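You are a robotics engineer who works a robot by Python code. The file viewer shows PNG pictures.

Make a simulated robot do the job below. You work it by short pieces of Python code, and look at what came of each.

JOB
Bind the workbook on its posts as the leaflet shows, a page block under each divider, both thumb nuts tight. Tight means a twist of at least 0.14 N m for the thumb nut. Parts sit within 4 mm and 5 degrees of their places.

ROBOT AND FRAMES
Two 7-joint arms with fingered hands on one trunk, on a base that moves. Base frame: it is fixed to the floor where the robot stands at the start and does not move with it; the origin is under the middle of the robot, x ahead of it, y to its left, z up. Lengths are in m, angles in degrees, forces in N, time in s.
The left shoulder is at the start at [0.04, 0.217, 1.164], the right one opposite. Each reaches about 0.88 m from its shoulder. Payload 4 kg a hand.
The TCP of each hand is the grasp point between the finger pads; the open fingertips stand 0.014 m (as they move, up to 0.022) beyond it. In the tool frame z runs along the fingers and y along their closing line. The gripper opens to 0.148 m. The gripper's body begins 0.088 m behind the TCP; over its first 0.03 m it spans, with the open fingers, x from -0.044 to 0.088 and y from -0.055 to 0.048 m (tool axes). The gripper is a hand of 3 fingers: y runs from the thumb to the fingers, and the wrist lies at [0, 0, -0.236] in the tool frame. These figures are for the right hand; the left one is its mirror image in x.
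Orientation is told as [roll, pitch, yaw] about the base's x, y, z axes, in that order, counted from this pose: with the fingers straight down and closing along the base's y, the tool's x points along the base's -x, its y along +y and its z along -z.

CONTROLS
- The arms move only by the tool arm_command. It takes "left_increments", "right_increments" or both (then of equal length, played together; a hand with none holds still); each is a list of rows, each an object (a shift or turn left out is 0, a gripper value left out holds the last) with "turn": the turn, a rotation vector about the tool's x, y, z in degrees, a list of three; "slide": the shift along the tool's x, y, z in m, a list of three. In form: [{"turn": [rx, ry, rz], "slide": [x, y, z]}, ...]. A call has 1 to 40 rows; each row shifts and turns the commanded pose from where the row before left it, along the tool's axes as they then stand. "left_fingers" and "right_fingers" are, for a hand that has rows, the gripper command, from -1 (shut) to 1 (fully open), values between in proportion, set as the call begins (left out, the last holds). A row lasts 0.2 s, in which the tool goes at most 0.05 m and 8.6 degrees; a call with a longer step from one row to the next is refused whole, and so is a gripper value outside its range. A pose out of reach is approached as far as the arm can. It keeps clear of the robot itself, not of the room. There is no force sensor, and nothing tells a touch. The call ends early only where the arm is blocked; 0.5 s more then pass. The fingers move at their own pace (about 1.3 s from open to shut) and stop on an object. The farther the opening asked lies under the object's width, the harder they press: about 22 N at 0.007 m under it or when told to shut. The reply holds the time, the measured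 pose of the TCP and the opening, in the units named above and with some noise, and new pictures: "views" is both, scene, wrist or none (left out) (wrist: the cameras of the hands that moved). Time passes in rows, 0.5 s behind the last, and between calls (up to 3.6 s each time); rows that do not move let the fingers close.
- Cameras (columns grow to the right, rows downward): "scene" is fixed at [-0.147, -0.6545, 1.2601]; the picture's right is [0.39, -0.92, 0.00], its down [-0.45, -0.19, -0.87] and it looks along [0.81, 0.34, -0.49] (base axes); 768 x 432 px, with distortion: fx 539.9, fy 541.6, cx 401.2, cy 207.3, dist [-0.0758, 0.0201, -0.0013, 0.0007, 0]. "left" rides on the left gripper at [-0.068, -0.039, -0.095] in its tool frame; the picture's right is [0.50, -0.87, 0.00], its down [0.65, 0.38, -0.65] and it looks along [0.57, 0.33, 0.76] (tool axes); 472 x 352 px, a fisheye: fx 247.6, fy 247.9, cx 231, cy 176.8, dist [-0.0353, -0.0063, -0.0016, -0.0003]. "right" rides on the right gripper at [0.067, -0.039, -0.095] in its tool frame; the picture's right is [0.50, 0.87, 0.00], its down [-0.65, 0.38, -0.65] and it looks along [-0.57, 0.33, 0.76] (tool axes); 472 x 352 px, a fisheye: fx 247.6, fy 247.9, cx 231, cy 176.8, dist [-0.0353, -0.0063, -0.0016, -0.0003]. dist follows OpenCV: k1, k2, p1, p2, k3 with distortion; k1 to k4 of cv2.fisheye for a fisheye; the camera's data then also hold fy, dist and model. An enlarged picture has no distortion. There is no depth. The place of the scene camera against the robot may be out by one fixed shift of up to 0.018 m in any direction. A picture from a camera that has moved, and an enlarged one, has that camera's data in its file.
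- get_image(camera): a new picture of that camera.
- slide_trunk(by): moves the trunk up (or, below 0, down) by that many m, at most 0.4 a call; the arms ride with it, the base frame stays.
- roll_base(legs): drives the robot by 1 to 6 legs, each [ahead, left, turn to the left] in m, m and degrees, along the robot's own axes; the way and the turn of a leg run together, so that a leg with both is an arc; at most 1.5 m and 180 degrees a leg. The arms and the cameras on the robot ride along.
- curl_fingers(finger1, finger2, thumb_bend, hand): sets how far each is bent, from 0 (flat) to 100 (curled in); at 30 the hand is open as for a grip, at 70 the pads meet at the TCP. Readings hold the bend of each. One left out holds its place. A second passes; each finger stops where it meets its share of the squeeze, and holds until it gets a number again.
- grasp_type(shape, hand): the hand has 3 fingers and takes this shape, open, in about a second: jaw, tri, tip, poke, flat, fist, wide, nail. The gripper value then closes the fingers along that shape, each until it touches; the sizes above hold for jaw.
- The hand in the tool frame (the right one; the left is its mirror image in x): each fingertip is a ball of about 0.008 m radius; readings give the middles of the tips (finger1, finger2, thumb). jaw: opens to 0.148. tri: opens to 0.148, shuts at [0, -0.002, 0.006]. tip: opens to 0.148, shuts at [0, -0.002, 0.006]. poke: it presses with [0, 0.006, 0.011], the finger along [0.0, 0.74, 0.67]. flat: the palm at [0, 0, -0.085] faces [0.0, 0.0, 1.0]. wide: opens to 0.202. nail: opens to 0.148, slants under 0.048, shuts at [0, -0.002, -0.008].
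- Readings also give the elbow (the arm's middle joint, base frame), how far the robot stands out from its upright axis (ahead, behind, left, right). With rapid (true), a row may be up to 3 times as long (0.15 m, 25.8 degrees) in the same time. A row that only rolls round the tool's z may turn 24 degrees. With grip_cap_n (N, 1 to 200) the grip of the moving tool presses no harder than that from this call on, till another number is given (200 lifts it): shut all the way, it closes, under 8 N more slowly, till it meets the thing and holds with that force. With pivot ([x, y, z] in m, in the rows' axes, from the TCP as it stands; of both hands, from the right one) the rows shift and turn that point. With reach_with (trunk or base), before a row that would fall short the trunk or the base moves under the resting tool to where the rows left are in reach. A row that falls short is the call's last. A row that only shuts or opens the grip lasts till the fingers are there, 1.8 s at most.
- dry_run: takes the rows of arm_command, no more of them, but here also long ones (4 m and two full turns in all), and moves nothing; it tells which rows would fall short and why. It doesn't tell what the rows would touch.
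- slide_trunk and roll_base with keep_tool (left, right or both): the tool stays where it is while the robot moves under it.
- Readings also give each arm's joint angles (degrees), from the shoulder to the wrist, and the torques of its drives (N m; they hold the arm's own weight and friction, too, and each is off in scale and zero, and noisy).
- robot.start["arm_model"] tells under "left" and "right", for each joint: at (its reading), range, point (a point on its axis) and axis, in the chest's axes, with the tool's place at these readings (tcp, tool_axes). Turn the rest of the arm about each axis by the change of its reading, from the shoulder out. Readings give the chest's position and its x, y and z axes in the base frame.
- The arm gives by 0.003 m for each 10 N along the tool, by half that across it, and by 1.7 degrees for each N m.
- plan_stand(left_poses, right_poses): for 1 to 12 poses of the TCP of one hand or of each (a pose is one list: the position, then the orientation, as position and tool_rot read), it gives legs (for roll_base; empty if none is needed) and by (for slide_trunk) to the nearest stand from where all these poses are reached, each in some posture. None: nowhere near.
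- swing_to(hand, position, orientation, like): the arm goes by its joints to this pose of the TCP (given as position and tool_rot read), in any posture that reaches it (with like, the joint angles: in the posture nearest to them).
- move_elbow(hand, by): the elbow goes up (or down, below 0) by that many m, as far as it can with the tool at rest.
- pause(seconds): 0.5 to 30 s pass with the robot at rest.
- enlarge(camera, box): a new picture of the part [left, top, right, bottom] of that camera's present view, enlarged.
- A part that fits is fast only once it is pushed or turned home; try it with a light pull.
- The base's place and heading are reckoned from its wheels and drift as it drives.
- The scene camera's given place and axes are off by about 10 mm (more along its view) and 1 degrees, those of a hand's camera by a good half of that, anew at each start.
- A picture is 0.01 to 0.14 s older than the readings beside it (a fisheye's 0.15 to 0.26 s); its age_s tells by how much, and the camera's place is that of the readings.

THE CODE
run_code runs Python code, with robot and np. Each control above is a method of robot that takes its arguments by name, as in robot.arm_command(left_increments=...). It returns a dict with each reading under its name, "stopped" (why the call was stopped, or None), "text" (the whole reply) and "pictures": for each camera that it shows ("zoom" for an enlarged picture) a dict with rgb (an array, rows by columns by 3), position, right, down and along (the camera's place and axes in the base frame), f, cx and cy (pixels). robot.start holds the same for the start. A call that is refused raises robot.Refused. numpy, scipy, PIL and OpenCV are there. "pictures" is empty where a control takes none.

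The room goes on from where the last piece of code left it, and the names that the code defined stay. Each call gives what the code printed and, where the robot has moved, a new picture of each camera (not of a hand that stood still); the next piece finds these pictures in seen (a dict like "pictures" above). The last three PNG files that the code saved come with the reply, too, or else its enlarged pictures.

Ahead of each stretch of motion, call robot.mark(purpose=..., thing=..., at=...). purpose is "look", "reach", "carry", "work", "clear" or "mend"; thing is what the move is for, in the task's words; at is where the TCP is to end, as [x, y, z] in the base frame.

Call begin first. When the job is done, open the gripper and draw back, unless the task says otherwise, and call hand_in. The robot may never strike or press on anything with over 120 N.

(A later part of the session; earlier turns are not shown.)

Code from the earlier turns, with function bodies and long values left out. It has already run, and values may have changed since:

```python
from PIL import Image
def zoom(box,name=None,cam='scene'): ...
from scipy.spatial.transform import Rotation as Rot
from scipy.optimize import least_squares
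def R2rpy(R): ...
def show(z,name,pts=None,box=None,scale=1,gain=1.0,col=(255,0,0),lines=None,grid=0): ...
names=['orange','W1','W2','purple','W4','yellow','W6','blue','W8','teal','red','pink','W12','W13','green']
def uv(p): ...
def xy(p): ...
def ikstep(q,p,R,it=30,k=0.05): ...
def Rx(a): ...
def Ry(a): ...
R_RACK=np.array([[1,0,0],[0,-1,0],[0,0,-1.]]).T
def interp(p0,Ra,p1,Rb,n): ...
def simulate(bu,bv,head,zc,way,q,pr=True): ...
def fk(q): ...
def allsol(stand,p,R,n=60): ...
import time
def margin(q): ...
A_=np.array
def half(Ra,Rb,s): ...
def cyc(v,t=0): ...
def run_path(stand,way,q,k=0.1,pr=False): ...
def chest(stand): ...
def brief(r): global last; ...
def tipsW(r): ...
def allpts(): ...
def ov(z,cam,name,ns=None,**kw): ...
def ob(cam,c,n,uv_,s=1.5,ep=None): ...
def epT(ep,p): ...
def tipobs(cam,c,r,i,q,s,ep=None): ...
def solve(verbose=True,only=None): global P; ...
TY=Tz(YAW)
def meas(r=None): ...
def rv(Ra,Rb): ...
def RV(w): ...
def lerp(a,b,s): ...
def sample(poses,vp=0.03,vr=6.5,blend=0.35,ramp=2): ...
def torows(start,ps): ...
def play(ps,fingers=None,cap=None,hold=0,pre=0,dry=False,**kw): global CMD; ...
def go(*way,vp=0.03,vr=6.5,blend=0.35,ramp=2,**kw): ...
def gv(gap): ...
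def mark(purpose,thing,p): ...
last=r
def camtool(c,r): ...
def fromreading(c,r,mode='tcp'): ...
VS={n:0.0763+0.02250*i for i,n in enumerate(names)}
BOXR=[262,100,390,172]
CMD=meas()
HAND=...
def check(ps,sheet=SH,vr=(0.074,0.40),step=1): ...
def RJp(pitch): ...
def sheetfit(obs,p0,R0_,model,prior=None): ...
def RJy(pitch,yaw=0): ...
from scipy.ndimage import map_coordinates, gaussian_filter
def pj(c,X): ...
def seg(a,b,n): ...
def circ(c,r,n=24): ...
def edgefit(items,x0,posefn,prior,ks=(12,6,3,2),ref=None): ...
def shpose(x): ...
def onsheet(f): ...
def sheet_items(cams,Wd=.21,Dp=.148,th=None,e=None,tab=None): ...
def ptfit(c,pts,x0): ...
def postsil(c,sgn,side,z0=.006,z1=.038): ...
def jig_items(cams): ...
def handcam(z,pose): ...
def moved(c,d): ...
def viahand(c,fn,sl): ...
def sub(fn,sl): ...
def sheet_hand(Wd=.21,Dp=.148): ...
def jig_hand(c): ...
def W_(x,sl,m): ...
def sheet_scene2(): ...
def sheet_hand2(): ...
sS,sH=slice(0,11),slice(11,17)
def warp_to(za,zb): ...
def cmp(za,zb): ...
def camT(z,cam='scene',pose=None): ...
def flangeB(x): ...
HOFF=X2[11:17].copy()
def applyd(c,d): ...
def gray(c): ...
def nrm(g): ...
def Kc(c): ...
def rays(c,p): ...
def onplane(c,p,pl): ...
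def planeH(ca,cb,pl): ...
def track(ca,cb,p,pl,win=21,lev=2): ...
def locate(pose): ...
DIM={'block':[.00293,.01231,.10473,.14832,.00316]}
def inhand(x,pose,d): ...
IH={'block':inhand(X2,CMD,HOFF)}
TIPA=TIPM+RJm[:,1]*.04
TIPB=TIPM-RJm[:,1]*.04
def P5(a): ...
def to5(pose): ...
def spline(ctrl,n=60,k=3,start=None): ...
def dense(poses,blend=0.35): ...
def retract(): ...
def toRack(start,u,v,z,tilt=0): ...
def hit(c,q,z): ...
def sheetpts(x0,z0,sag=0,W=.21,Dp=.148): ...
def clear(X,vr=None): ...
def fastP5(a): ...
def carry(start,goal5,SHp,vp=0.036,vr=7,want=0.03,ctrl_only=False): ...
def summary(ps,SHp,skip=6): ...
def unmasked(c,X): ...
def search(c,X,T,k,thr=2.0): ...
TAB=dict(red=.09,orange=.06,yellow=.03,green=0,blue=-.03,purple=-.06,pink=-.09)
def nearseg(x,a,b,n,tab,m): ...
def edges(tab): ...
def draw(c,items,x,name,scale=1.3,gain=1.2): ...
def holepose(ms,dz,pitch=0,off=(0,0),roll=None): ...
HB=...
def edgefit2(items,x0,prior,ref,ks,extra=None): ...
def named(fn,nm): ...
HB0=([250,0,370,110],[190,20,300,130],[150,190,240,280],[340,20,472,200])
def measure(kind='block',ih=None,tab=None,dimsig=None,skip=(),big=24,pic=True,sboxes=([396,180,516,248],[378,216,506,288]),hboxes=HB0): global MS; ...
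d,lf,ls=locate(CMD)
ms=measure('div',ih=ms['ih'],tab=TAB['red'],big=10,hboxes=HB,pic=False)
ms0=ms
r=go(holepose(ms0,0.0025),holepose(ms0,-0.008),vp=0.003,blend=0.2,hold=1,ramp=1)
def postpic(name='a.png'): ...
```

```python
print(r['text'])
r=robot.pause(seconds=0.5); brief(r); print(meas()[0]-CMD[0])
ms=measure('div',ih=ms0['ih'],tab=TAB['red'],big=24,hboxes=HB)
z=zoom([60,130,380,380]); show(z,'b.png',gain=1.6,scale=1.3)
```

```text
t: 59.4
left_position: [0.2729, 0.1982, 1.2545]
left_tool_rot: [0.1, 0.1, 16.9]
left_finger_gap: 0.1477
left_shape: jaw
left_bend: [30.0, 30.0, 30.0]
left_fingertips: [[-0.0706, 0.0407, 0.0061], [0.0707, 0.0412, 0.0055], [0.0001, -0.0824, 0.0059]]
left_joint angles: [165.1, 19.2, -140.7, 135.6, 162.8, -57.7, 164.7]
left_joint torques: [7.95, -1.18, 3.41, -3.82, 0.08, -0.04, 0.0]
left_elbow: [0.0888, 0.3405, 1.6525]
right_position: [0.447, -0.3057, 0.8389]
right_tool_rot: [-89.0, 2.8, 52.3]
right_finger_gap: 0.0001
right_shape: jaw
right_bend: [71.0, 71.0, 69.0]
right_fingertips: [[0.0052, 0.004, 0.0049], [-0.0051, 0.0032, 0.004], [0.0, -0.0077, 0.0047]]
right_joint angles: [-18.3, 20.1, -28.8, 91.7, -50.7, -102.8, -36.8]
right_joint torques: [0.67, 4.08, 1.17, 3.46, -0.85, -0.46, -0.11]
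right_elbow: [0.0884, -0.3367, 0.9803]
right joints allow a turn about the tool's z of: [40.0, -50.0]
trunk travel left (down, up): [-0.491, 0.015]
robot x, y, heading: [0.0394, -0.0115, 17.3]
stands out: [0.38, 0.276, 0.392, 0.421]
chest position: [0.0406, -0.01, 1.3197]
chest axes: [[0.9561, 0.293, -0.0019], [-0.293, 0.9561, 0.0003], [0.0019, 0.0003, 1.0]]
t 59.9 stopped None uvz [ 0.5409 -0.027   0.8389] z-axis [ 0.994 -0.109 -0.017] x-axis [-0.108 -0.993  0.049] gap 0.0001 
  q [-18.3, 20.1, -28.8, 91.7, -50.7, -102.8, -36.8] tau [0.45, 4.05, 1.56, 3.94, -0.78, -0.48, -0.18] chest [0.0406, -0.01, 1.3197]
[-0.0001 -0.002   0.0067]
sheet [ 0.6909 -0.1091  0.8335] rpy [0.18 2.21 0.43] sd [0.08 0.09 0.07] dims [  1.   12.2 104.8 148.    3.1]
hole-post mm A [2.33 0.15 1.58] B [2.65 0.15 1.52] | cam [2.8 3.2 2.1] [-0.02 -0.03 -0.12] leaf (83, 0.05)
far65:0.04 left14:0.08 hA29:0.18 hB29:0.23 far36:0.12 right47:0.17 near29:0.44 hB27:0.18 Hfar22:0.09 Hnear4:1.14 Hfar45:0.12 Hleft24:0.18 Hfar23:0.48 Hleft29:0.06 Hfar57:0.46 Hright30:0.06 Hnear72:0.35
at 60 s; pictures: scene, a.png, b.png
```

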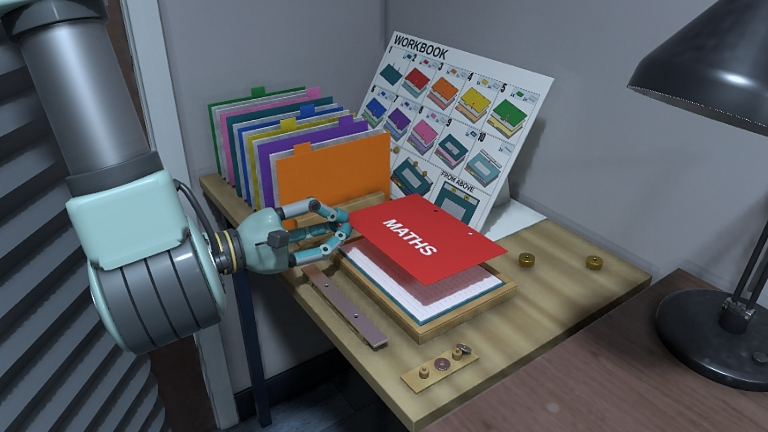

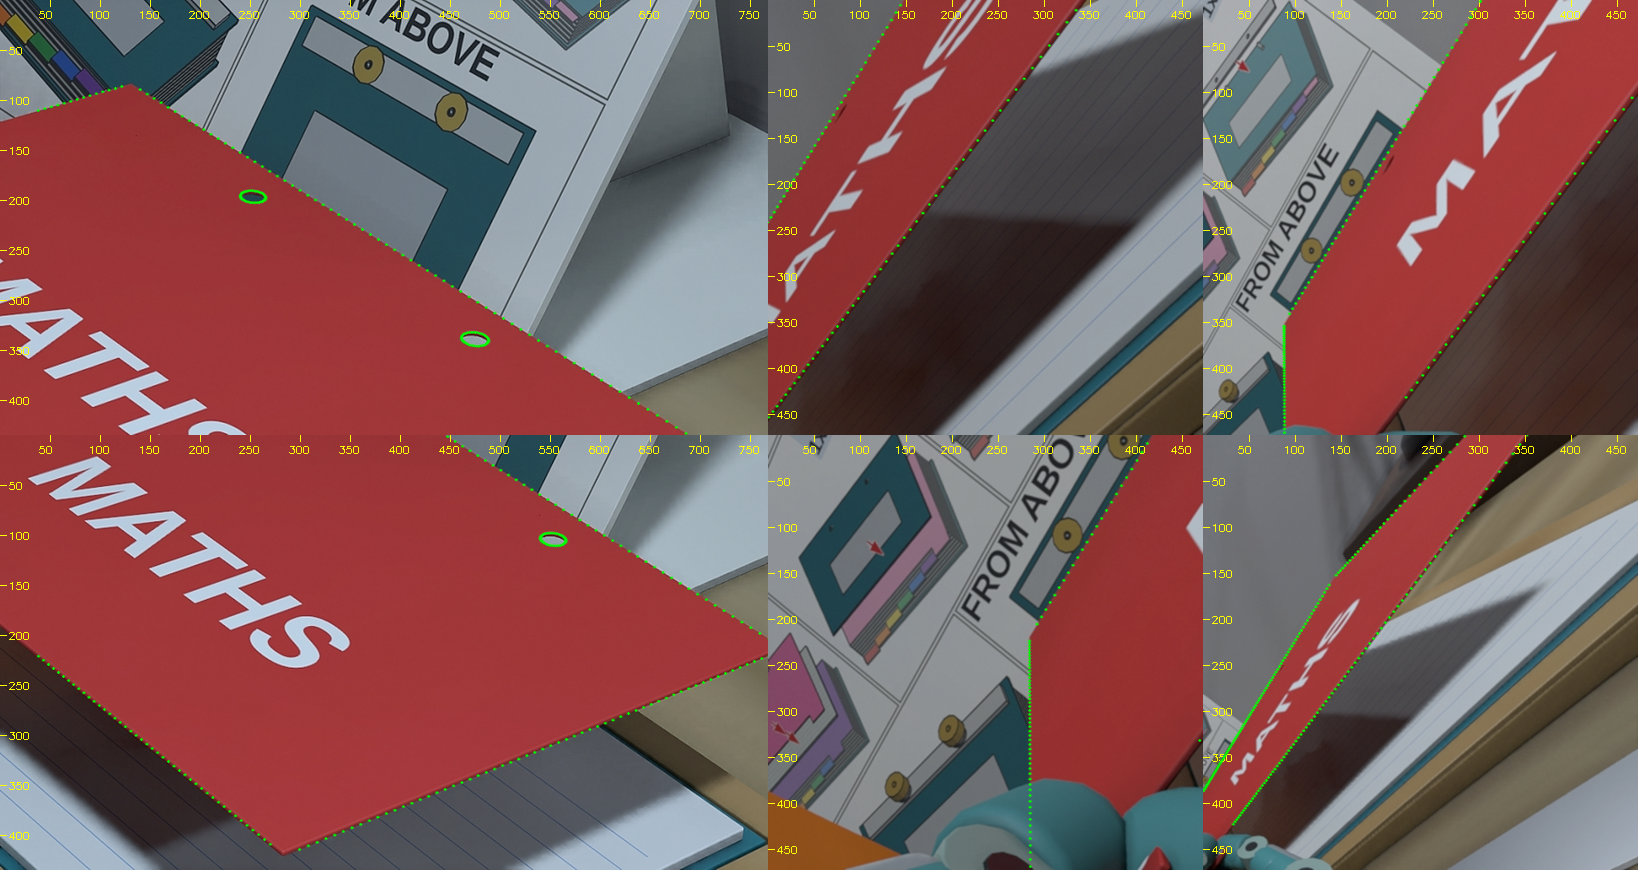

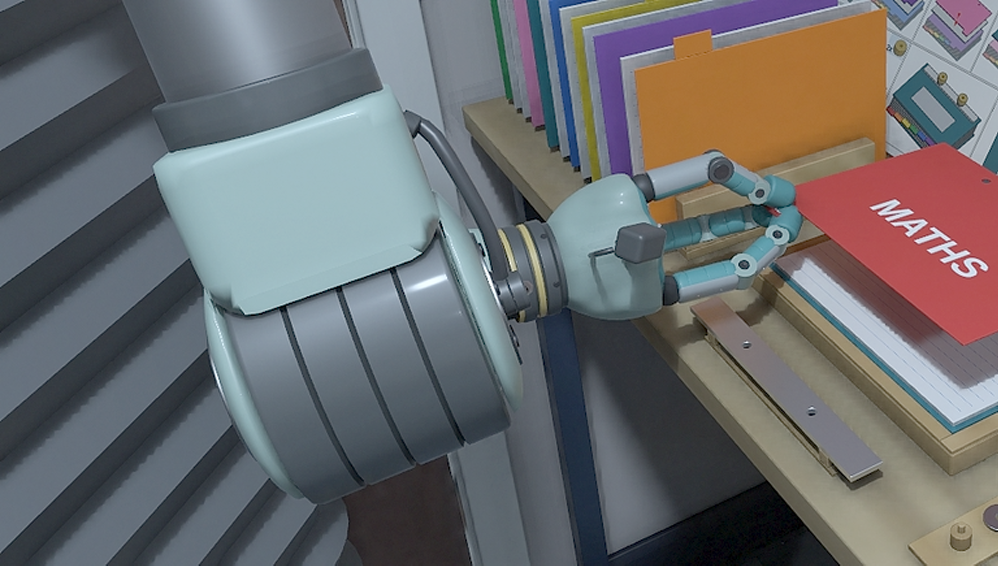

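```python
def about(pose,pt,Rd,dp=(0,0,0)): return pt+Rd@(pose[0]-pt)+dp,Rd@pose[1]
def dry(tp):
    ps=sample([CMD,tp],0.01,3); rr=robot.dry_run(right_increments=torows(CMD,ps)); 
    exp=xy(tp[0]+tp[1]@A_(last['right_fingertips'][2])); print(rr['text'].replace('\n',' | '),' expected thumb',np.round(exp,3))
    return rr
hp_=ms['mid']-HOFF[:3]
for nm,tp in[('same',(CMD[0]+[0,0,1e-4],CMD[1])),('down',(CMD[0]+[-.002,0,-.02],CMD[1])),('back',(CMD[0]+[-.025,0,0],CMD[1])),('pitch6',about(CMD,hp_,Ry(6),(-.002,0,-.005))),('pitch12',about(CMD,hp_,Ry(12),(-.002,0,-.005))),('low',about(CMD,hp_,Ry(7),(-.002,0,-.036))),('low back',about(CMD,hp_,Ry(7),(-.025,0,-.036)))]:
    print(nm,end=': '); rr=dry(tp)
print({k:v for k,v in rr.items() if k not in('pictures','text')})
```

```text
same: every row is in reach | right fingertips at the last pose, as now bent (base frame): [[0.449, -0.312, 0.833], [0.455, -0.304, 0.833], [0.452, -0.308, 0.845]]  expected thumb [ 0.452 -0.307  0.84 ]
down: right hand would fall short: row 2, 3, 4 (row 2: the arm would meet the robot's body; short by 0.003 m and 0.0 degrees; the last pose is in reach with the trunk moved by -0.2 m; with reach_with the robot looks for a place from which the rows are in reach) | right fingertips at the last pose, as now bent (base frame): [[0.447, -0.311, 0.813], [0.453, -0.303, 0.813], [0.451, -0.307, 0.825]]  expected thumb [ 0.451 -0.306  0.82 ]
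back: right hand would fall short: row 2, 3, 4 (row 2: the arm would meet the robot's body; short by 0.006 m and 0.0 degrees; the last pose is in reach with the trunk moved by -0.2 m; with reach_with the robot looks for a place from which the rows are in reach) | right fingertips at the last pose, as now bent (base frame): [[0.428, -0.299, 0.833], [0.434, -0.291, 0.833], [0.431, -0.295, 0.845]]  expected thumb [ 0.431 -0.293  0.84 ]
pitch6: right hand would fall short: row 3 (row 3: the arm would meet the robot's body; short by 0.003 m and 2.0 degrees; another posture of the arm reaches the last pose; with reach_with the robot looks for a place from which the rows are in reach) | right fingertips at the last pose, as now bent (base frame): [[0.447, -0.311, 0.843], [0.453, -0.304, 0.843], [0.452, -0.308, 0.855]]  expected thumb [ 0.451 -0.306  0.85 ]
pitch12: every row is in reach | right fingertips at the last pose, as now bent (base frame): [[0.448, -0.312, 0.858], [0.455, -0.304, 0.858], [0.454, -0.309, 0.869]]  expected thumb [ 0.454 -0.307  0.865]
low: right hand would fall short: row 2, 3 (row 2: the arm would meet the robot's body; short by 0.003 m and 1.0 degrees; the last pose is in reach with the trunk moved by -0.05 m; with reach_with the robot looks for a place from which the rows are in reach) | right fingertips at the last pose, as now bent (base frame): [[0.447, -0.311, 0.814], [0.454, -0.303, 0.815], [0.452, -0.308, 0.826]]  expected thumb [ 0.452 -0.306  0.821]
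low back: right hand would fall short: row 2, 3, 4, 5 (row 2: the arm would meet the robot's body; short by 0.005 m and 1.0 degrees; the last pose is in reach with the trunk moved by -0.2 m; with reach_with the robot looks for a place from which the rows are in reach) | right fingertips at the last pose, as now bent (base frame): [[0.428, -0.299, 0.814], [0.434, -0.291, 0.815], [0.433, -0.296, 0.826]]  expected thumb [ 0.432 -0.294  0.821]
{'stopped': None, 'right hand would fall short': "row 2, 3, 4, 5 (row 2: the arm would meet the robot's body; short by 0.005 m and 1.0 degrees; the last pose is in reach with the trunk moved by -0.2 m; with reach_with the robot looks for a place from which the rows are in reach)", 'right fingertips at the last pose, as now bent (base frame)': [[0.428, -0.299, 0.814], [0.434, -0.291, 0.815], [0.433, -0.296, 0.826]]}
at 60 s; pictures: scene
```

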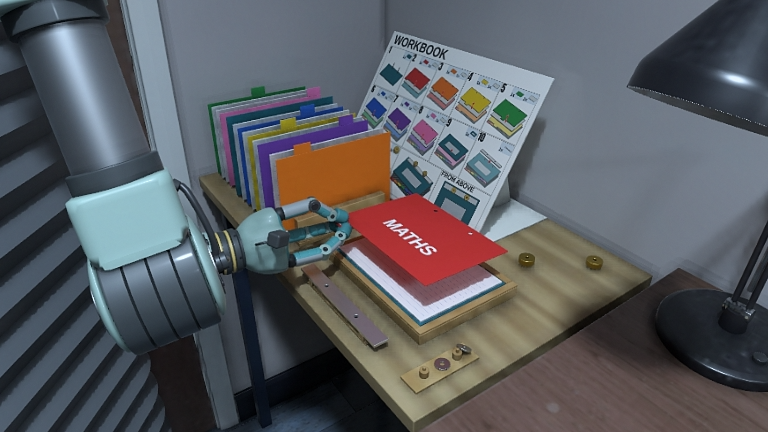

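```python
mark('carry','red divider',[0.541,-0.025,0.815])
h=np.radians(17.3+31.5)
r=robot.roll_base(legs=[[-0.028*np.cos(h),0.028*np.sin(h),0]],keep_tool='right'); brief(r); print(r['robot x, y, heading'],r['right_elbow'])
def cmdtip(dp=np.zeros(3),dR=np.zeros(3)):
    rr=robot.dry_run(right_increments=[dict(slide=[float(a) for a in dp],turn=[float(a) for a in dR])])
    return A_(rr['right fingertips at the last pose, as now bent (base frame)'])
def sync():
    """commanded pose, from where dry runs put the fingertips"""
    tips_=A_(last['right_fingertips']); p,R=meas(); A=[];B=[]; g=np.random.default_rng(1)
    for i in range(14):
        d=g.uniform(-.3,.3,3); A.append(tips_+d); B.append(cmdtip(d)@TY)
    A=np.vstack(A);B=np.vstack(B); Rr,_=Rot.align_vectors(B-B.mean(0),A-A.mean(0)); Rr=Rr.as_matrix(); t=B.mean(0)-Rr@A.mean(0)
    print('cmd-meas mm',np.round(1000*(t-p),2),'deg',np.round(np.degrees(R@rv(R,Rr)),2),'res',np.abs(A@Rr.T+t-B).max()); return t,Rr
t0=time.time(); c2=sync(); print(time.time()-t0,c2[0]-CMD[0],np.degrees(rv(CMD[1],c2[1])))
```

```text
t 61.9 stopped None uvz [ 0.5431 -0.0282  0.8384] z-axis [ 0.994 -0.109 -0.017] x-axis [-0.108 -0.993  0.049] gap 0.0001 
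  q [-16.1, 22.0, -27.8, 90.3, -49.2, -100.3, -37.7] tau [0.23, 5.25, 1.49, 3.68, -0.88, -0.56, -0.06] chest [0.0181, 0.0044, 1.32]
[0.0157, 0.0044, 16.9] [0.0841, -0.3304, 0.9833]
cmd-meas mm [-0.24  1.72 -0.76] deg [-0.03 -0.12  0.1 ] res 0.0010923083229799069
2.828745126724243 [ 0.0018 -0.0015  0.0054] [-0.1828  0.0107  0.1117]
at 62 s; pictures: scene, left
```

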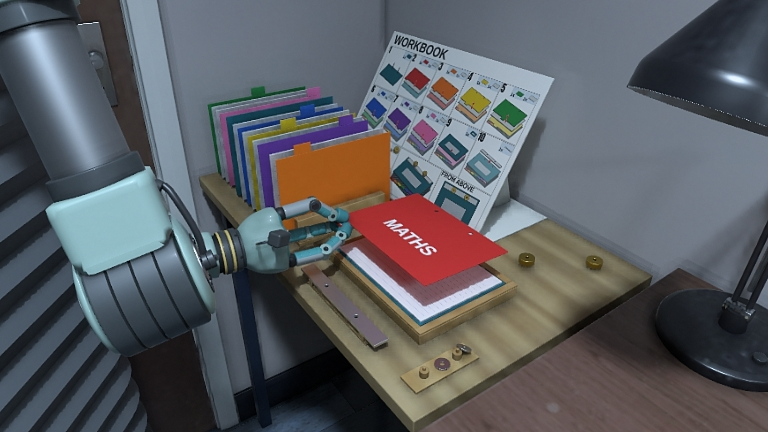

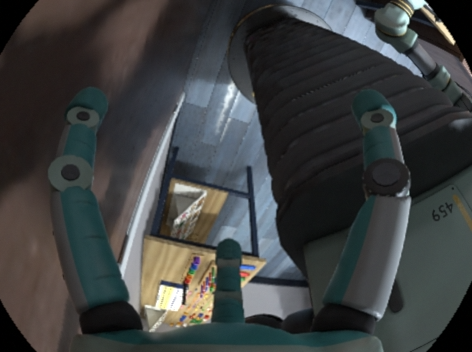

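```python
CMD=c2
SHOULDER=uv(last['chest position'])+TY.T@np.array(last['chest axes']).T@[0.0357,-0.2162,0]
r=robot.pause(seconds=0.5); last=r
d,lf,ls=locate(CMD); print(d[:3]*1000,np.degrees(d[3:]),ls); HOFF_old=HOFF.copy(); HOFF=d
ms=measure('div',ih=ms['ih'],tab=TAB['red'],big=16,hboxes=HB)
a=holepose(ms,0.0005); b=holepose(ms,-0.009); c=holepose(ms,-0.044,pitch=7)
print(a[0]-CMD[0],b[0]-CMD[0],c[0])
r=play(sample([CMD,a,b,c,(c[0]+[-.022,0,.002],c[1])],0.006,1.5),dry=True)
```

```text
[ 1.6542  4.5479 -3.3719] [-0.0904 -0.1693 -0.0702] (83, 0.06)
sheet [ 0.691  -0.1101  0.8335] rpy [0.2  2.28 0.12] sd [0.08 0.09 0.07] dims [  1.   12.2 104.8 148.    3.1]
hole-post mm A [ 2.67 -0.8   1.66] B [ 2.56 -0.8   1.57] | cam [ 1.5  4.9 -3.2] [-0.15 -0.16 -0.13] leaf (83, 0.06)
far67:0.05 left12:0.12 hA37:0.14 hB31:0.18 far37:0.10 right39:0.27 near16:0.18 hB29:0.21 Hfar28:0.13 Hnear11:1.30 Hfar45:0.16 Hleft27:0.45 Hfar23:0.57 Hleft26:0.05 Hfar54:0.45 Hright25:0.06 Hnear69:0.27
[-0.0027  0.0006 -0.0011] [-0.0027  0.0006 -0.0106] [ 0.5413 -0.0258  0.8099]
12 rows: every row is in reach
right fingertips at the last pose, as now bent (base frame): [[0.429, -0.3, 0.807], [0.435, -0.292, 0.808], [0.434, -0.296, 0.819]]
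at 62 s; pictures: scene, a.png
```

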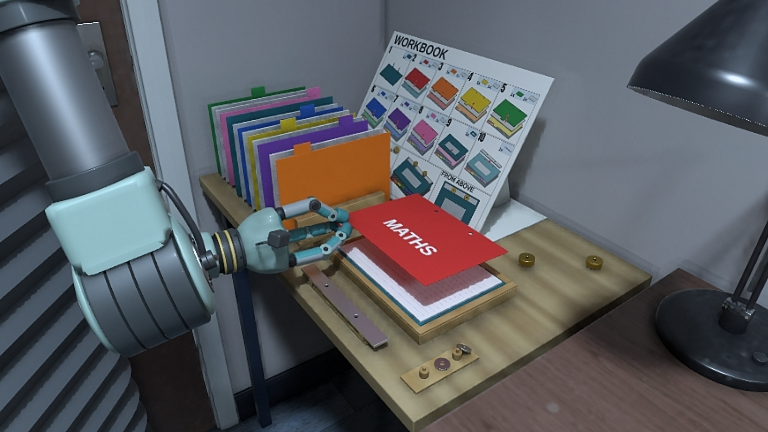

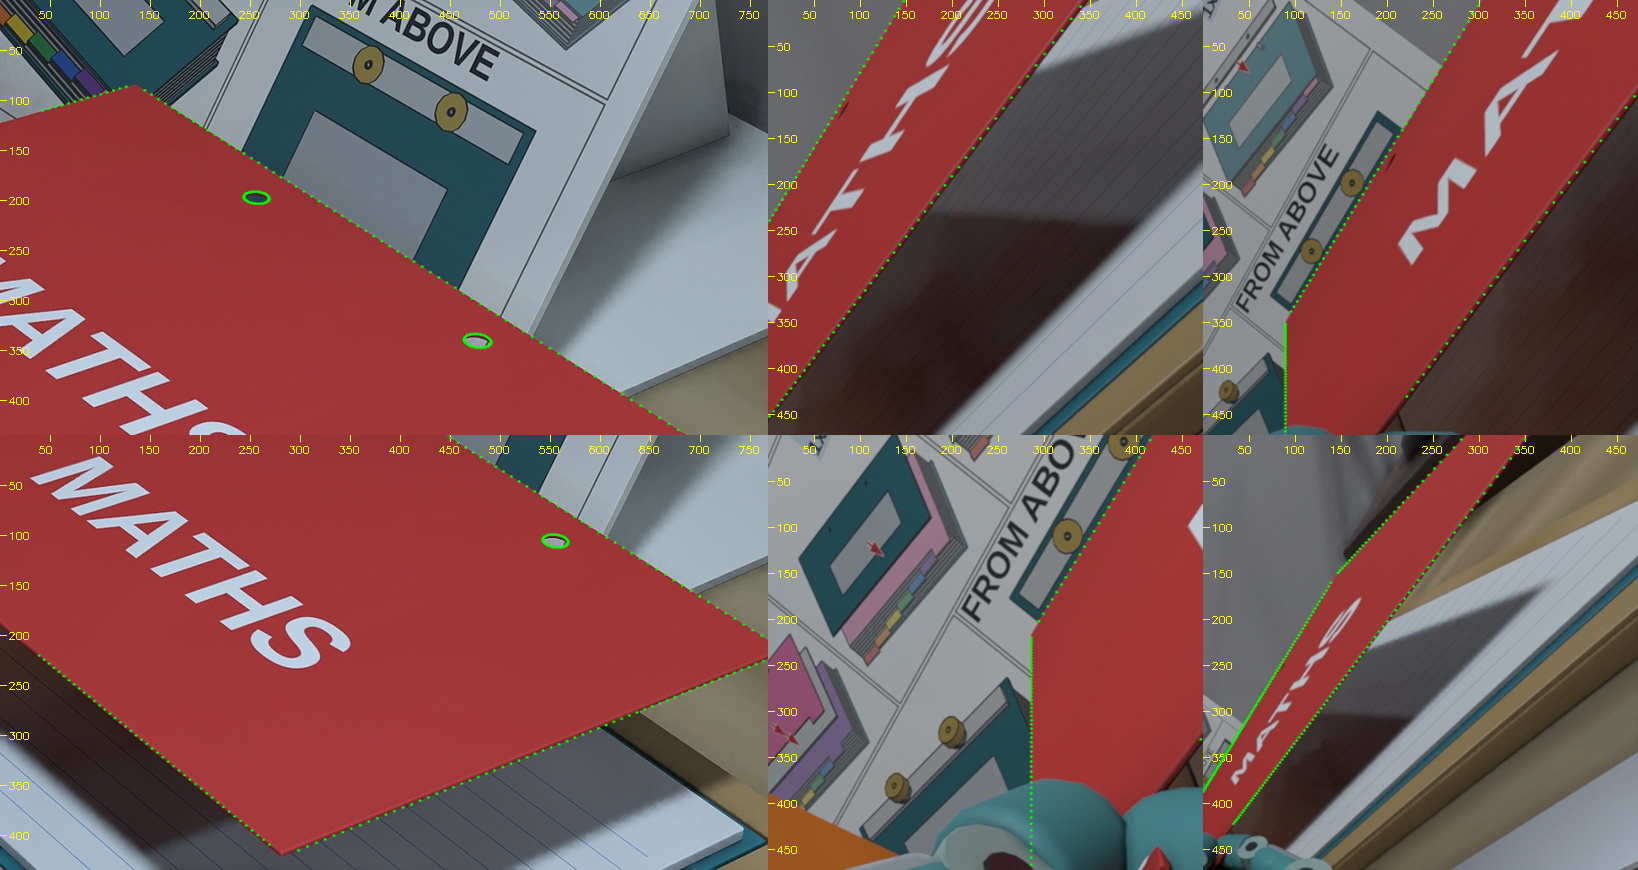

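```python
ms0=ms
r=go(holepose(ms0,0.0015),holepose(ms0,-0.004),vp=0.0015,blend=0.15,hold=1,ramp=0)
postpic();
```

```text
t 64.0 stopped None uvz [ 0.5381 -0.0254  0.8315] z-axis [ 0.994 -0.109 -0.017] x-axis [-0.108 -0.993  0.049] gap 0.0001 
  q [-15.9, 21.3, -28.0, 88.9, -49.8, -100.3, -36.7] tau [0.93, 5.29, 1.62, 3.33, -0.99, -0.54, -0.07] chest [0.0177, 0.0044, 1.32]
  rows 7 meas-cmd mm [-1.9  0.5 -0.5] deg [ 0.03  0.12 -0.18]
at 64 s; pictures: scene, right, a.png
```

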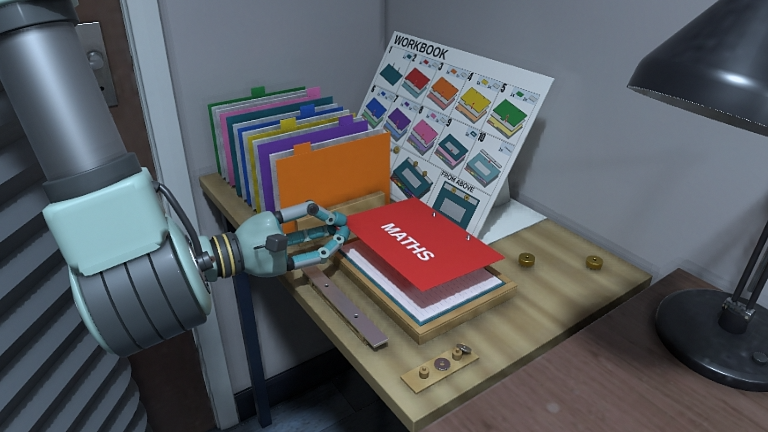

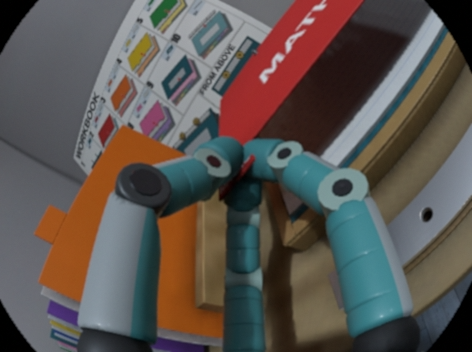

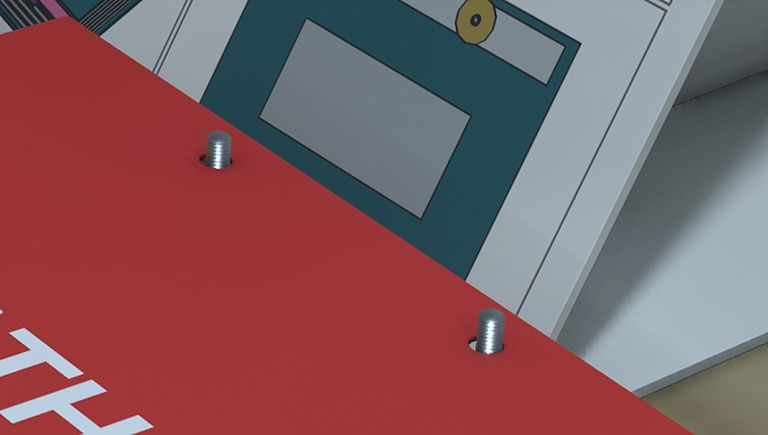

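```python
def safe(ps,**kw):
    rr=robot.dry_run(right_increments=torows(CMD,ps))
    if 'every row is in reach' not in rr['text']: print(rr['text']); raise RuntimeError('not in reach')
    return play(ps,**kw)
off=(0.0003,-0.0003)
a=holepose(ms0,-0.018,pitch=2,off=off); b=holepose(ms0,-0.038,pitch=6.5,off=off); print(b[0])
r=safe(sample([CMD,a,b],0.006,1.5,0.4,1))
z=zoom([290,170,530,340]); show(z,'a.png',gain=1.3,scale=1)
rt=retract(); mark('clear','red divider',rt[-1][0])
r=safe(rt,fingers=gv(0.016),pre=1)
z=zoom([290,170,530,340]); show(z,'b.png',gain=1.3,scale=1)
VC={n:VS[n]-0.0046 for n in names}
ps=toRack(CMD,0.5995,VC['W1']-0.003,0.945); summary(ps,None); r=play(ps,dry=True)
```

```text
[ 0.5415 -0.0261  0.8146]
t 65.6 stopped None uvz [ 0.5423 -0.0261  0.8151] z-axis [ 0.986 -0.11  -0.129] x-axis [-0.103 -0.993  0.063] gap 0.0001 
  q [-16.3, 22.2, -27.6, 91.5, -44.3, -97.1, -41.6] tau [0.4, 6.24, 1.72, 3.98, -0.81, -0.51, -0.11] chest [0.0176, 0.0044, 1.32]
  rows 6 meas-cmd mm [ 0.8 -0.   0.5] deg [-0.11  0.06 -0.24]
t 67.8 stopped None uvz [ 0.5186 -0.0261  0.8172] z-axis [ 0.986 -0.107 -0.13 ] x-axis [-0.099 -0.993  0.065] gap 0.0148 
  q [-18.3, 20.8, -28.1, 93.2, -45.6, -98.8, -41.4] tau [0.31, 4.16, 2.59, 3.69, -0.89, -0.51, -0.13] chest [0.0183, 0.0039, 1.3202]
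  rows 4 meas-cmd mm [-1.9 -0.   0.6] deg [-0.2   0.17 -0.04]
n 20 sheet min [0. 0. 0. 0. 0.] hand min [-0.003  0.172  0.141 -0.003  0.282] wr-sh 0.332
20 rows: every row is in reach
right fingertips at the last pose, as now bent (base frame): [[0.566, -0.249, 0.939], [0.543, -0.235, 0.939], [0.566, -0.222, 0.939]]
at 68 s; pictures: scene, right, a.png, b.png
```

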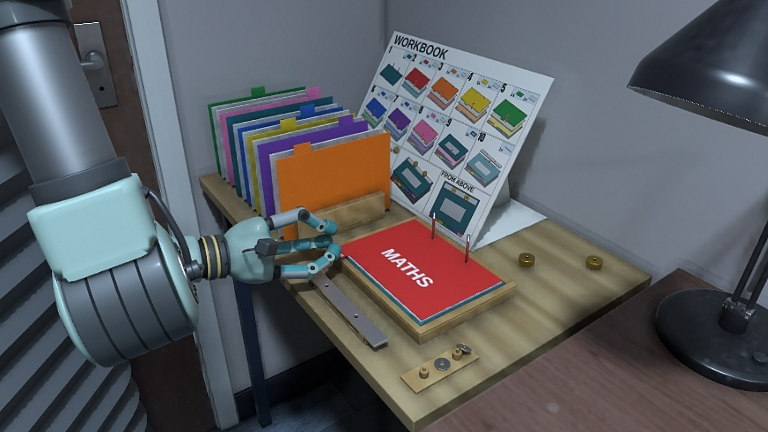

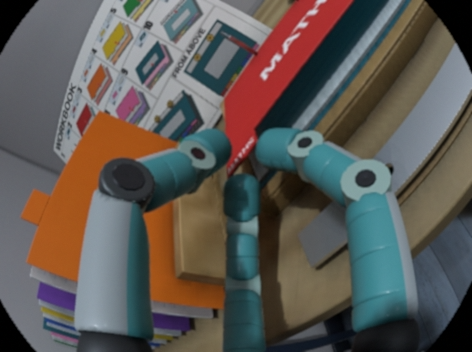

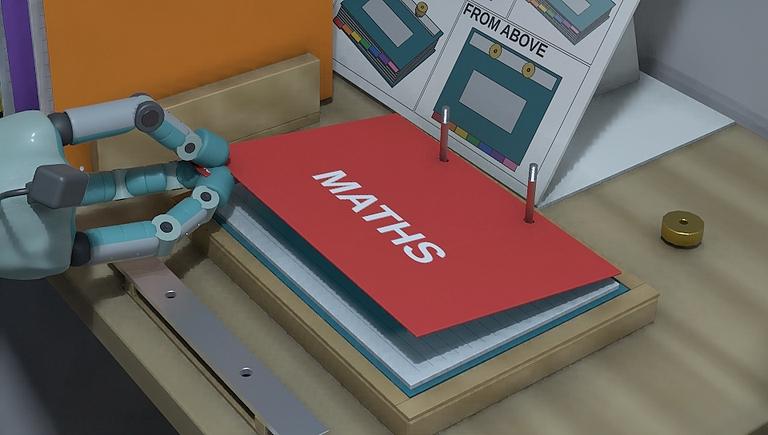

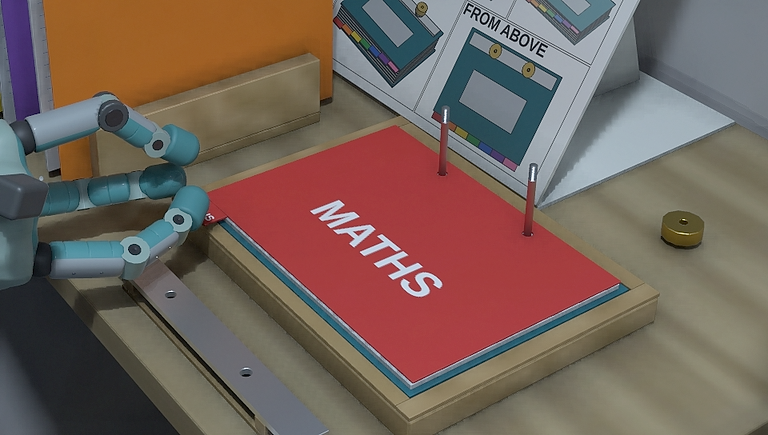

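```python
def rackcheck(th=.003,ztop=.9175,ur=(0.625,0.675),v0=None,pic='a.png',box=[200,20,340,160]):
    zz=zoom(box,cam='right'); c=handcam(zz,CMD); v0=CMD[0][1]+0.0055 if v0 is None else v0
    its=[(c,lambda x:seg([ur[0],x[0]-th/2,ztop],[ur[1],x[0]-th/2,ztop],30),.5,99),(c,lambda x:seg([ur[0],x[0]+th/2,ztop],[ur[1],x[0]+th/2,ztop],30),.5,99)]
    best=[]
    for v in v0+np.arange(-.006,.0061,.0001):
        sc_=0
        for _,fn,_,_ in its:
            X,T=fn([v]); a=pj(c,X+[0,.00025,0]); b=pj(c,X-[0,.00025,0])
            g=np.stack([map_coordinates(c['im'][...,k],[a[:,1],a[:,0]],order=1,mode='nearest')-map_coordinates(c['im'][...,k],[b[:,1],b[:,0]],order=1,mode='nearest') for k in range(3)])
            sc_+=np.sqrt(np.linalg.norm(g,axis=0)).mean()
        best.append((sc_,v))
    v=max(best)[1]; print('sheet mid v %.4f, from TCP %.4f'%(v,v-CMD[0][1]))
    draw(c,[i[:3] for i in its],[v],pic,scale=1.5,gain=1.6); return v
ps=toRack(CMD,0.5995,VC['W1']-0.003,0.945); check(ps[-6:],None)
mark('reach','page block',[0.5995,VC['W1']-0.003,0.913])
r=safe(ps,fingers=gv(0.012),hold=2); print(r['right_fingertips'])
v=rackcheck()
```

```text
0 [0.607 0.033 0.991] [ 0.1   0.33 -0.94]  hand [0.055 0.197 0.179 0.196 0.361] wr-sh 0.40
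1 [0.606 0.047 0.992] [ 0.05  0.24 -0.97]  hand [0.048 0.197 0.189 0.197 0.34 ] wr-sh 0.42
2 [0.604 0.063 0.989] [ 0.02  0.16 -0.99]  hand [0.042 0.196 0.198 0.194 0.318] wr-sh 0.43
3 [0.602 0.08  0.979] [ 0.    0.06 -1.  ]  hand [0.031 0.191 0.203 0.183 0.296] wr-sh 0.45
4 [0.6   0.09  0.958] [ 0.    0.01 -1.  ]  hand [0.01  0.179 0.197 0.162 0.283] wr-sh 0.46
5 [0.6   0.091 0.945] [ 0.  0. -1.]  hand [-0.003  0.172  0.19   0.15   0.282] wr-sh 0.47
t 72.7 stopped None uvz [0.6018 0.0887 0.9449] z-axis [-0.003 -0.003 -1.   ] x-axis [ 1.    -0.    -0.003] gap 0.013 
  q [-63.0, 146.4, 3.8, 100.5, -62.1, 25.7, -23.6] tau [15.78, 4.15, 1.94, -1.51, 0.05, 0.07, -0.05] chest [0.02, 0.0044, 1.3212]
  rows 22 meas-cmd mm [ 2.3 -2.5 -0.1] deg [-0.2  0.2  0. ]
[[0.0125, 0.0067, 0.0061], [-0.0117, 0.0072, 0.0065], [0.0001, -0.0134, 0.0054]]
sheet mid v 0.0995, from TCP 0.0083
at 73 s; pictures: scene, right, a.png
```

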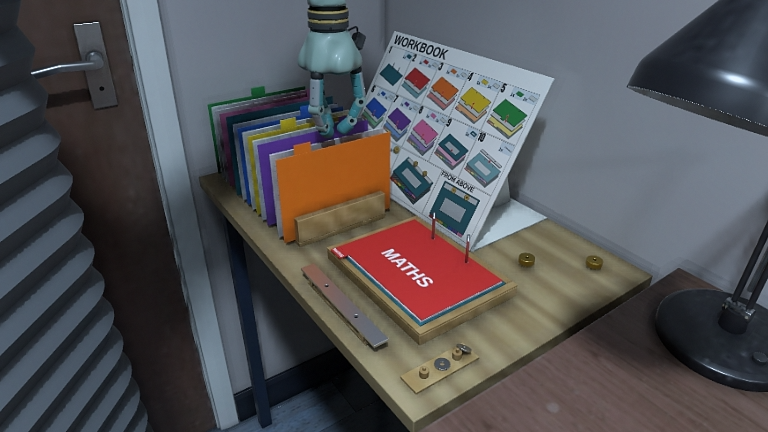

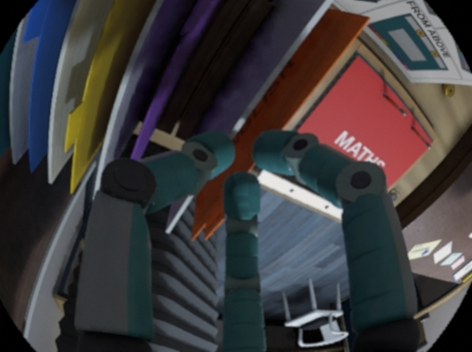

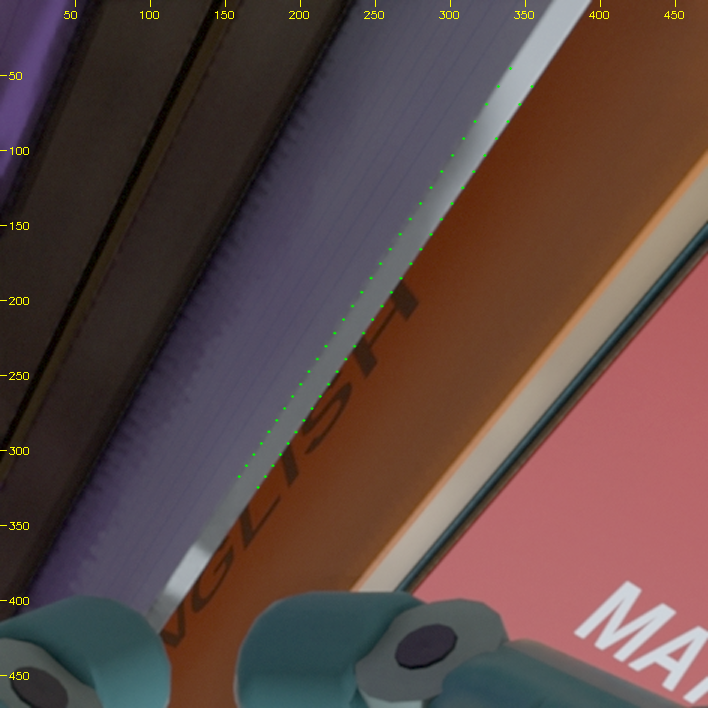

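```python
print(last['right_elbow'],uv(last['right_elbow']))
SHc=sheetpts(0,-.003)
g=(A_([0.5975,v-0.0058,0.9135]),R_RACK)
down=sample([CMD,g],0.009,ramp=1)
cps=carry(g,[0.552,-0.1142,0.853,0,0],SHc); summary(cps,SHc)
r=play(down+cps,dry=True)
```

```text
[0.4477, -0.2977, 1.4324] [ 0.5373 -0.0199  1.4324]
n 26 sheet min [0.03  0.075 0.021 0.075 0.341] hand min [-0.023  0.164  0.128  0.017  0.279] wr-sh 0.300
31 rows: right hand would fall short: row 4, 5, 24, 25, 26, 27, 28, 29, 30, 31 (row 4: joint 1, 2 at its end (1 is at the shoulder); short by 0.008 m and 0.0 degrees; another posture of the arm reaches the last pose; with reach_with the robot looks for a place from which the rows are in reach)
right fingertips at the last pose, as now bent (base frame): [[0.409, -0.399, 0.846], [0.422, -0.379, 0.846], [0.416, -0.389, 0.867]]
at 73 s; pictures: scene
```

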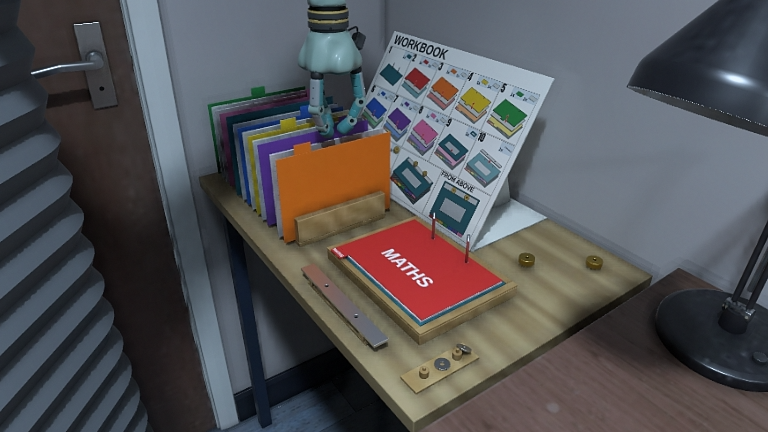

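```python
def chestT(): return uv(last['chest position']),TY.T@np.array(last['chest axes']).T
def fkT(q):
    o,Rc=chestT(); p,R,pts,_=fk(q); return o+Rc@p,Rc@R,o+pts@Rc.T
def ikT(q,pose,it=60,k=0.0):
    o,Rc=chestT(); q,e,_=ikstep(q,Rc.T@(pose[0]-o),Rc.T@pose[1],it=it,k=k); return q,e
qn=A_(last['right_joint angles'])
for zz in(0.945,1.03):
  qa,e=ikT(qn,(A_([0.6,0.091,zz]),R_RACK)); qb,e2=ikT([55,58,-65,104,105,-110,-145],(A_([0.5985,0.094,1.0]),R_RACK)); print(np.round(qa),e,np.round(qb),e2)
  for s in np.linspace(0,1,11):
    p,R,pts=fkT(qa+(qb-qa)*s); print(np.round(p,3),np.round(R[:,2],2),'elbow',np.round(pts[3],2),'hand',np.round(clear(p+HAND@R.T),3))
```

```text
[-64. 147.   5. 100. -62.  26. -24.] 2.7433677695711704e-16 [  59.   63.  -63.  103.  113. -112. -148.] 4.2379908676611256e-16
[0.6   0.091 0.945] [-0. -0. -1.] elbow [ 0.54 -0.02  1.43] hand [-0.003  0.172  0.19   0.15   0.282]
[0.673 0.101 1.015] [ 0.15  0.3  -0.94] elbow [ 0.54 -0.09  1.47] hand [0.067 0.156 0.23  0.22  0.289]
[0.748 0.081 1.087] [ 0.39  0.49 -0.78] elbow [ 0.52 -0.16  1.48] hand [0.138 0.142 0.268 0.29  0.325]
[0.81  0.027 1.144] [ 0.64  0.5  -0.59] elbow [ 0.51 -0.23  1.47] hand [0.201 0.152 0.304 0.338 0.381]
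[ 0.848 -0.046  1.163] [ 0.81  0.35 -0.47] elbow [ 0.5  -0.28  1.44] hand [0.238 0.151 0.312 0.352 0.445]
[ 0.855 -0.109  1.138] [ 0.87  0.16 -0.48] elbow [ 0.49 -0.32  1.4 ] hand [0.248 0.12  0.29  0.327 0.498]
[ 0.834 -0.134  1.081] [ 0.8   0.01 -0.6 ] elbow [ 0.49 -0.33  1.35] hand [0.223 0.073 0.239 0.275 0.515]
[ 0.79  -0.11   1.019] [ 0.64 -0.04 -0.77] elbow [ 0.5  -0.32  1.3 ] hand [0.169 0.063 0.18  0.22  0.484]
[ 0.73  -0.049  0.979] [ 0.41 -0.02 -0.91] elbow [ 0.51 -0.29  1.26] hand [0.098 0.097 0.138 0.185 0.426]
[0.663 0.027 0.973] [ 0.18  0.02 -0.98] elbow [ 0.53 -0.24  1.24] hand [0.05  0.148 0.161 0.178 0.354]
[0.598 0.094 1.   ] [-0. -0. -1.] elbow [ 0.55 -0.18  1.23] hand [0.052 0.205 0.231 0.205 0.279]
[-50. 145.   3. 104. -61.  37. -30.] 3.280785560837462e-16 [  59.   63.  -63.  103.  113. -112. -148.] 4.2379908676611256e-16
[0.6   0.091 1.03 ] [-0. -0. -1.] elbow [ 0.52 -0.05  1.49] hand [0.082 0.223 0.252 0.235 0.282]
[0.654 0.107 1.084] [ 0.11  0.34 -0.93] elbow [ 0.51 -0.13  1.51] hand [0.137 0.212 0.29  0.289 0.285]
[0.719 0.097 1.143] [ 0.32  0.56 -0.76] elbow [ 0.5  -0.19  1.51] hand [0.194 0.209 0.321 0.346 0.315]
[0.782 0.054 1.187] [ 0.57  0.6  -0.56] elbow [ 0.49 -0.25  1.48] hand [0.234 0.212 0.343 0.382 0.361]
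[ 0.827 -0.009  1.198] [ 0.76  0.48 -0.44] elbow [ 0.48 -0.3   1.44] hand [0.253 0.199 0.345 0.385 0.417]
[ 0.845 -0.066  1.166] [ 0.84  0.29 -0.45] elbow [ 0.48 -0.32  1.4 ] hand [0.246 0.158 0.317 0.355 0.461]
[ 0.832 -0.09   1.105] [ 0.8   0.14 -0.58] elbow [ 0.49 -0.33  1.35] hand [0.21  0.097 0.262 0.3   0.477]
[ 0.792 -0.073  1.04 ] [ 0.65  0.07 -0.76] elbow [ 0.5  -0.32  1.3 ] hand [0.157 0.072 0.199 0.241 0.458]
[ 0.733 -0.023  0.995] [ 0.43  0.06 -0.9 ] elbow [ 0.51 -0.28  1.26] hand [0.1   0.103 0.159 0.201 0.406]
[0.664 0.039 0.982] [ 0.19  0.05 -0.98] elbow [ 0.53 -0.24  1.24] hand [0.046 0.152 0.173 0.187 0.343]
[0.598 0.094 1.   ] [-0. -0. -1.] elbow [ 0.55 -0.18  1.23] hand [0.052 0.205 0.231 0.205 0.279]
at 73 s; pictures: none, as the robot has not moved
```

```python
def swing(pose,like):
    global CMD
    q,e=ikT(like,pose)
    r=robot.swing_to(hand='right',position=[float(a) for a in xy(pose[0])],orientation=[float(a) for a in R2rpy(TY@pose[1])],like=[float(a) for a in q]); brief(r); CMD=(A_(pose[0],float),pose[1]); return r
mark('mend','page block',[0.5995,VC['W1']-0.003,0.945])
r=safe(sample([CMD,(A_([0.6,0.091,1.045]),R_RACK)],0.04,ramp=1))
r=swing((A_([0.5995,VC['W1']-0.003,1.04]),R_RACK),[62,63,-64,104,118,-117,-143])
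mark('reach','page block',[0.5995,VC['W1']-0.003,0.913])
r=safe(sample([CMD,(A_([0.5995,VC['W1']-0.003,0.942]),R_RACK)],0.03,ramp=1),hold=2)
v=rackcheck()
```

```text
t 74.0 stopped None uvz [0.6007 0.0894 1.0447] z-axis [-0.003 -0.003 -1.   ] x-axis [ 1.    -0.    -0.003] gap 0.013 
  q [-48.1, 137.1, 11.8, 105.5, -76.1, 48.9, -25.1] tau [13.58, 8.81, 3.12, -1.51, -0.01, 0.22, -0.12] chest [0.0207, 0.0028, 1.3194]
  rows 4 meas-cmd mm [ 0.7 -1.6 -0.3] deg [-0.2  0.2  0. ]
t 80.2 stopped None uvz [0.5999 0.0899 1.0401] z-axis [ 0.003 -0.    -1.   ] x-axis [ 1.    -0.003  0.003] gap 0.013 
  q [63.4, 64.3, -61.7, 106.0, 120.4, -119.2, -142.6] tau [12.31, 5.64, 6.4, 1.26, -0.17, 0.31, 0.01] chest [0.0208, 0.0033, 1.3179]
t 81.7 stopped None uvz [0.6002 0.0925 0.9404] z-axis [-0.005 -0.002 -1.   ] x-axis [ 1.    -0.002 -0.005] gap 0.013 
  q [51.2, 60.9, -61.7, 100.3, 104.3, -105.0, -152.9] tau [11.62, 8.82, 6.35, 1.25, -0.15, 0.3, -0.06] chest [0.0199, 0.004, 1.3198]
  rows 7 meas-cmd mm [ 0.7  1.3 -1.6] deg [-0.1  0.3 -0.1]
sheet mid v 0.0974, from TCP 0.0062
at 82 s; pictures: scene, right, a.png
```

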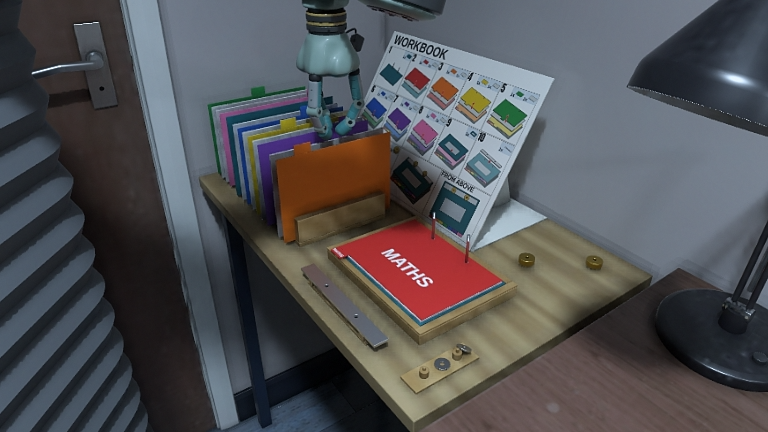

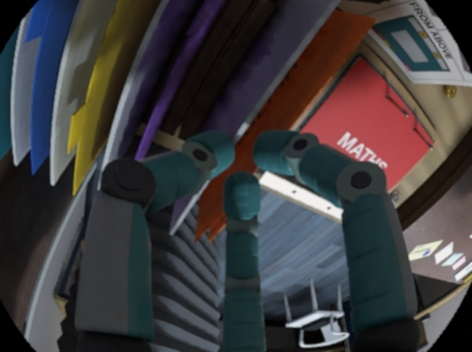

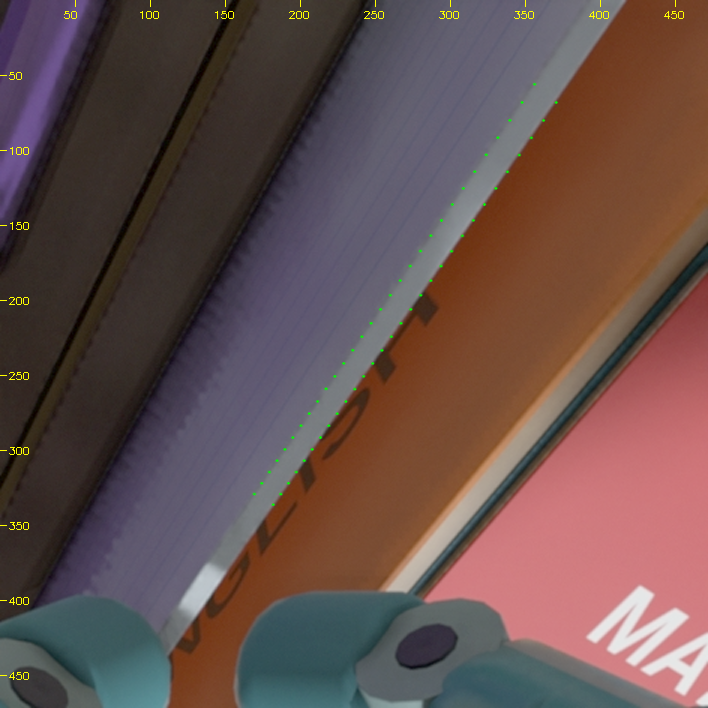

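```python
g=(A_([0.5995,v-0.0053,0.9138]),R_RACK)
down=sample([CMD,g],0.008,ramp=1)
cps=carry(g,[0.552,-0.1142,0.856,0,0],SHc); summary(cps,SHc)
r=play(down+cps,dry=True)
if 'every row is in reach' in r['text']:
    r=play(down); r=play([CMD],fingers=-1); print(r['right_fingertips'])
    z=zoom(BOXR); zh=zoom([170,90,310,230],cam='right')
    Image.fromarray(np.hstack([show(z,None,gain=1.4,scale=472/435,grid=50)[:472],show(zh,None,gain=1.6,grid=50)])).save('a.png')
```

```text
n 26 sheet min [0.03  0.077 0.024 0.078 0.343] hand min [-0.022  0.162  0.128  0.02   0.281] wr-sh 0.301
31 rows: every row is in reach
right fingertips at the last pose, as now bent (base frame): [[0.41, -0.399, 0.849], [0.423, -0.379, 0.849], [0.416, -0.389, 0.87]]
t 83.2 stopped None uvz [0.5986 0.0906 0.9143] z-axis [-0.003 -0.002 -1.   ] x-axis [ 1.    -0.002 -0.003] gap 0.013 
  q [48.1, 59.7, -61.5, 98.1, 100.3, -101.4, -155.6] tau [10.9, 9.67, 6.21, 1.27, -0.2, 0.21, -0.05] chest [0.0197, 0.0042, 1.3198]
  rows 5 meas-cmd mm [-0.9 -1.5  0.5] deg [-0.1  0.2 -0.1]
t 84.2 stopped None uvz [0.6001 0.092  0.9145] z-axis [-0.005 -0.002 -1.   ] x-axis [ 1.    -0.002 -0.005] gap 0.005 
  q [48.0, 59.6, -61.5, 98.0, 100.3, -101.3, -155.7] tau [11.63, 8.44, 6.79, 0.89, -0.12, 0.33, -0.14] chest [0.0198, 0.0041, 1.3198]
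  rows 1 meas-cmd mm [ 0.6 -0.1  0.7] deg [-0.1  0.3 -0.1]
[[0.0082, 0.0032, 0.005], [-0.0046, 0.0036, 0.0053], [0.0005, -0.011, 0.006]]
at 84 s; pictures: scene, right, a.png
```

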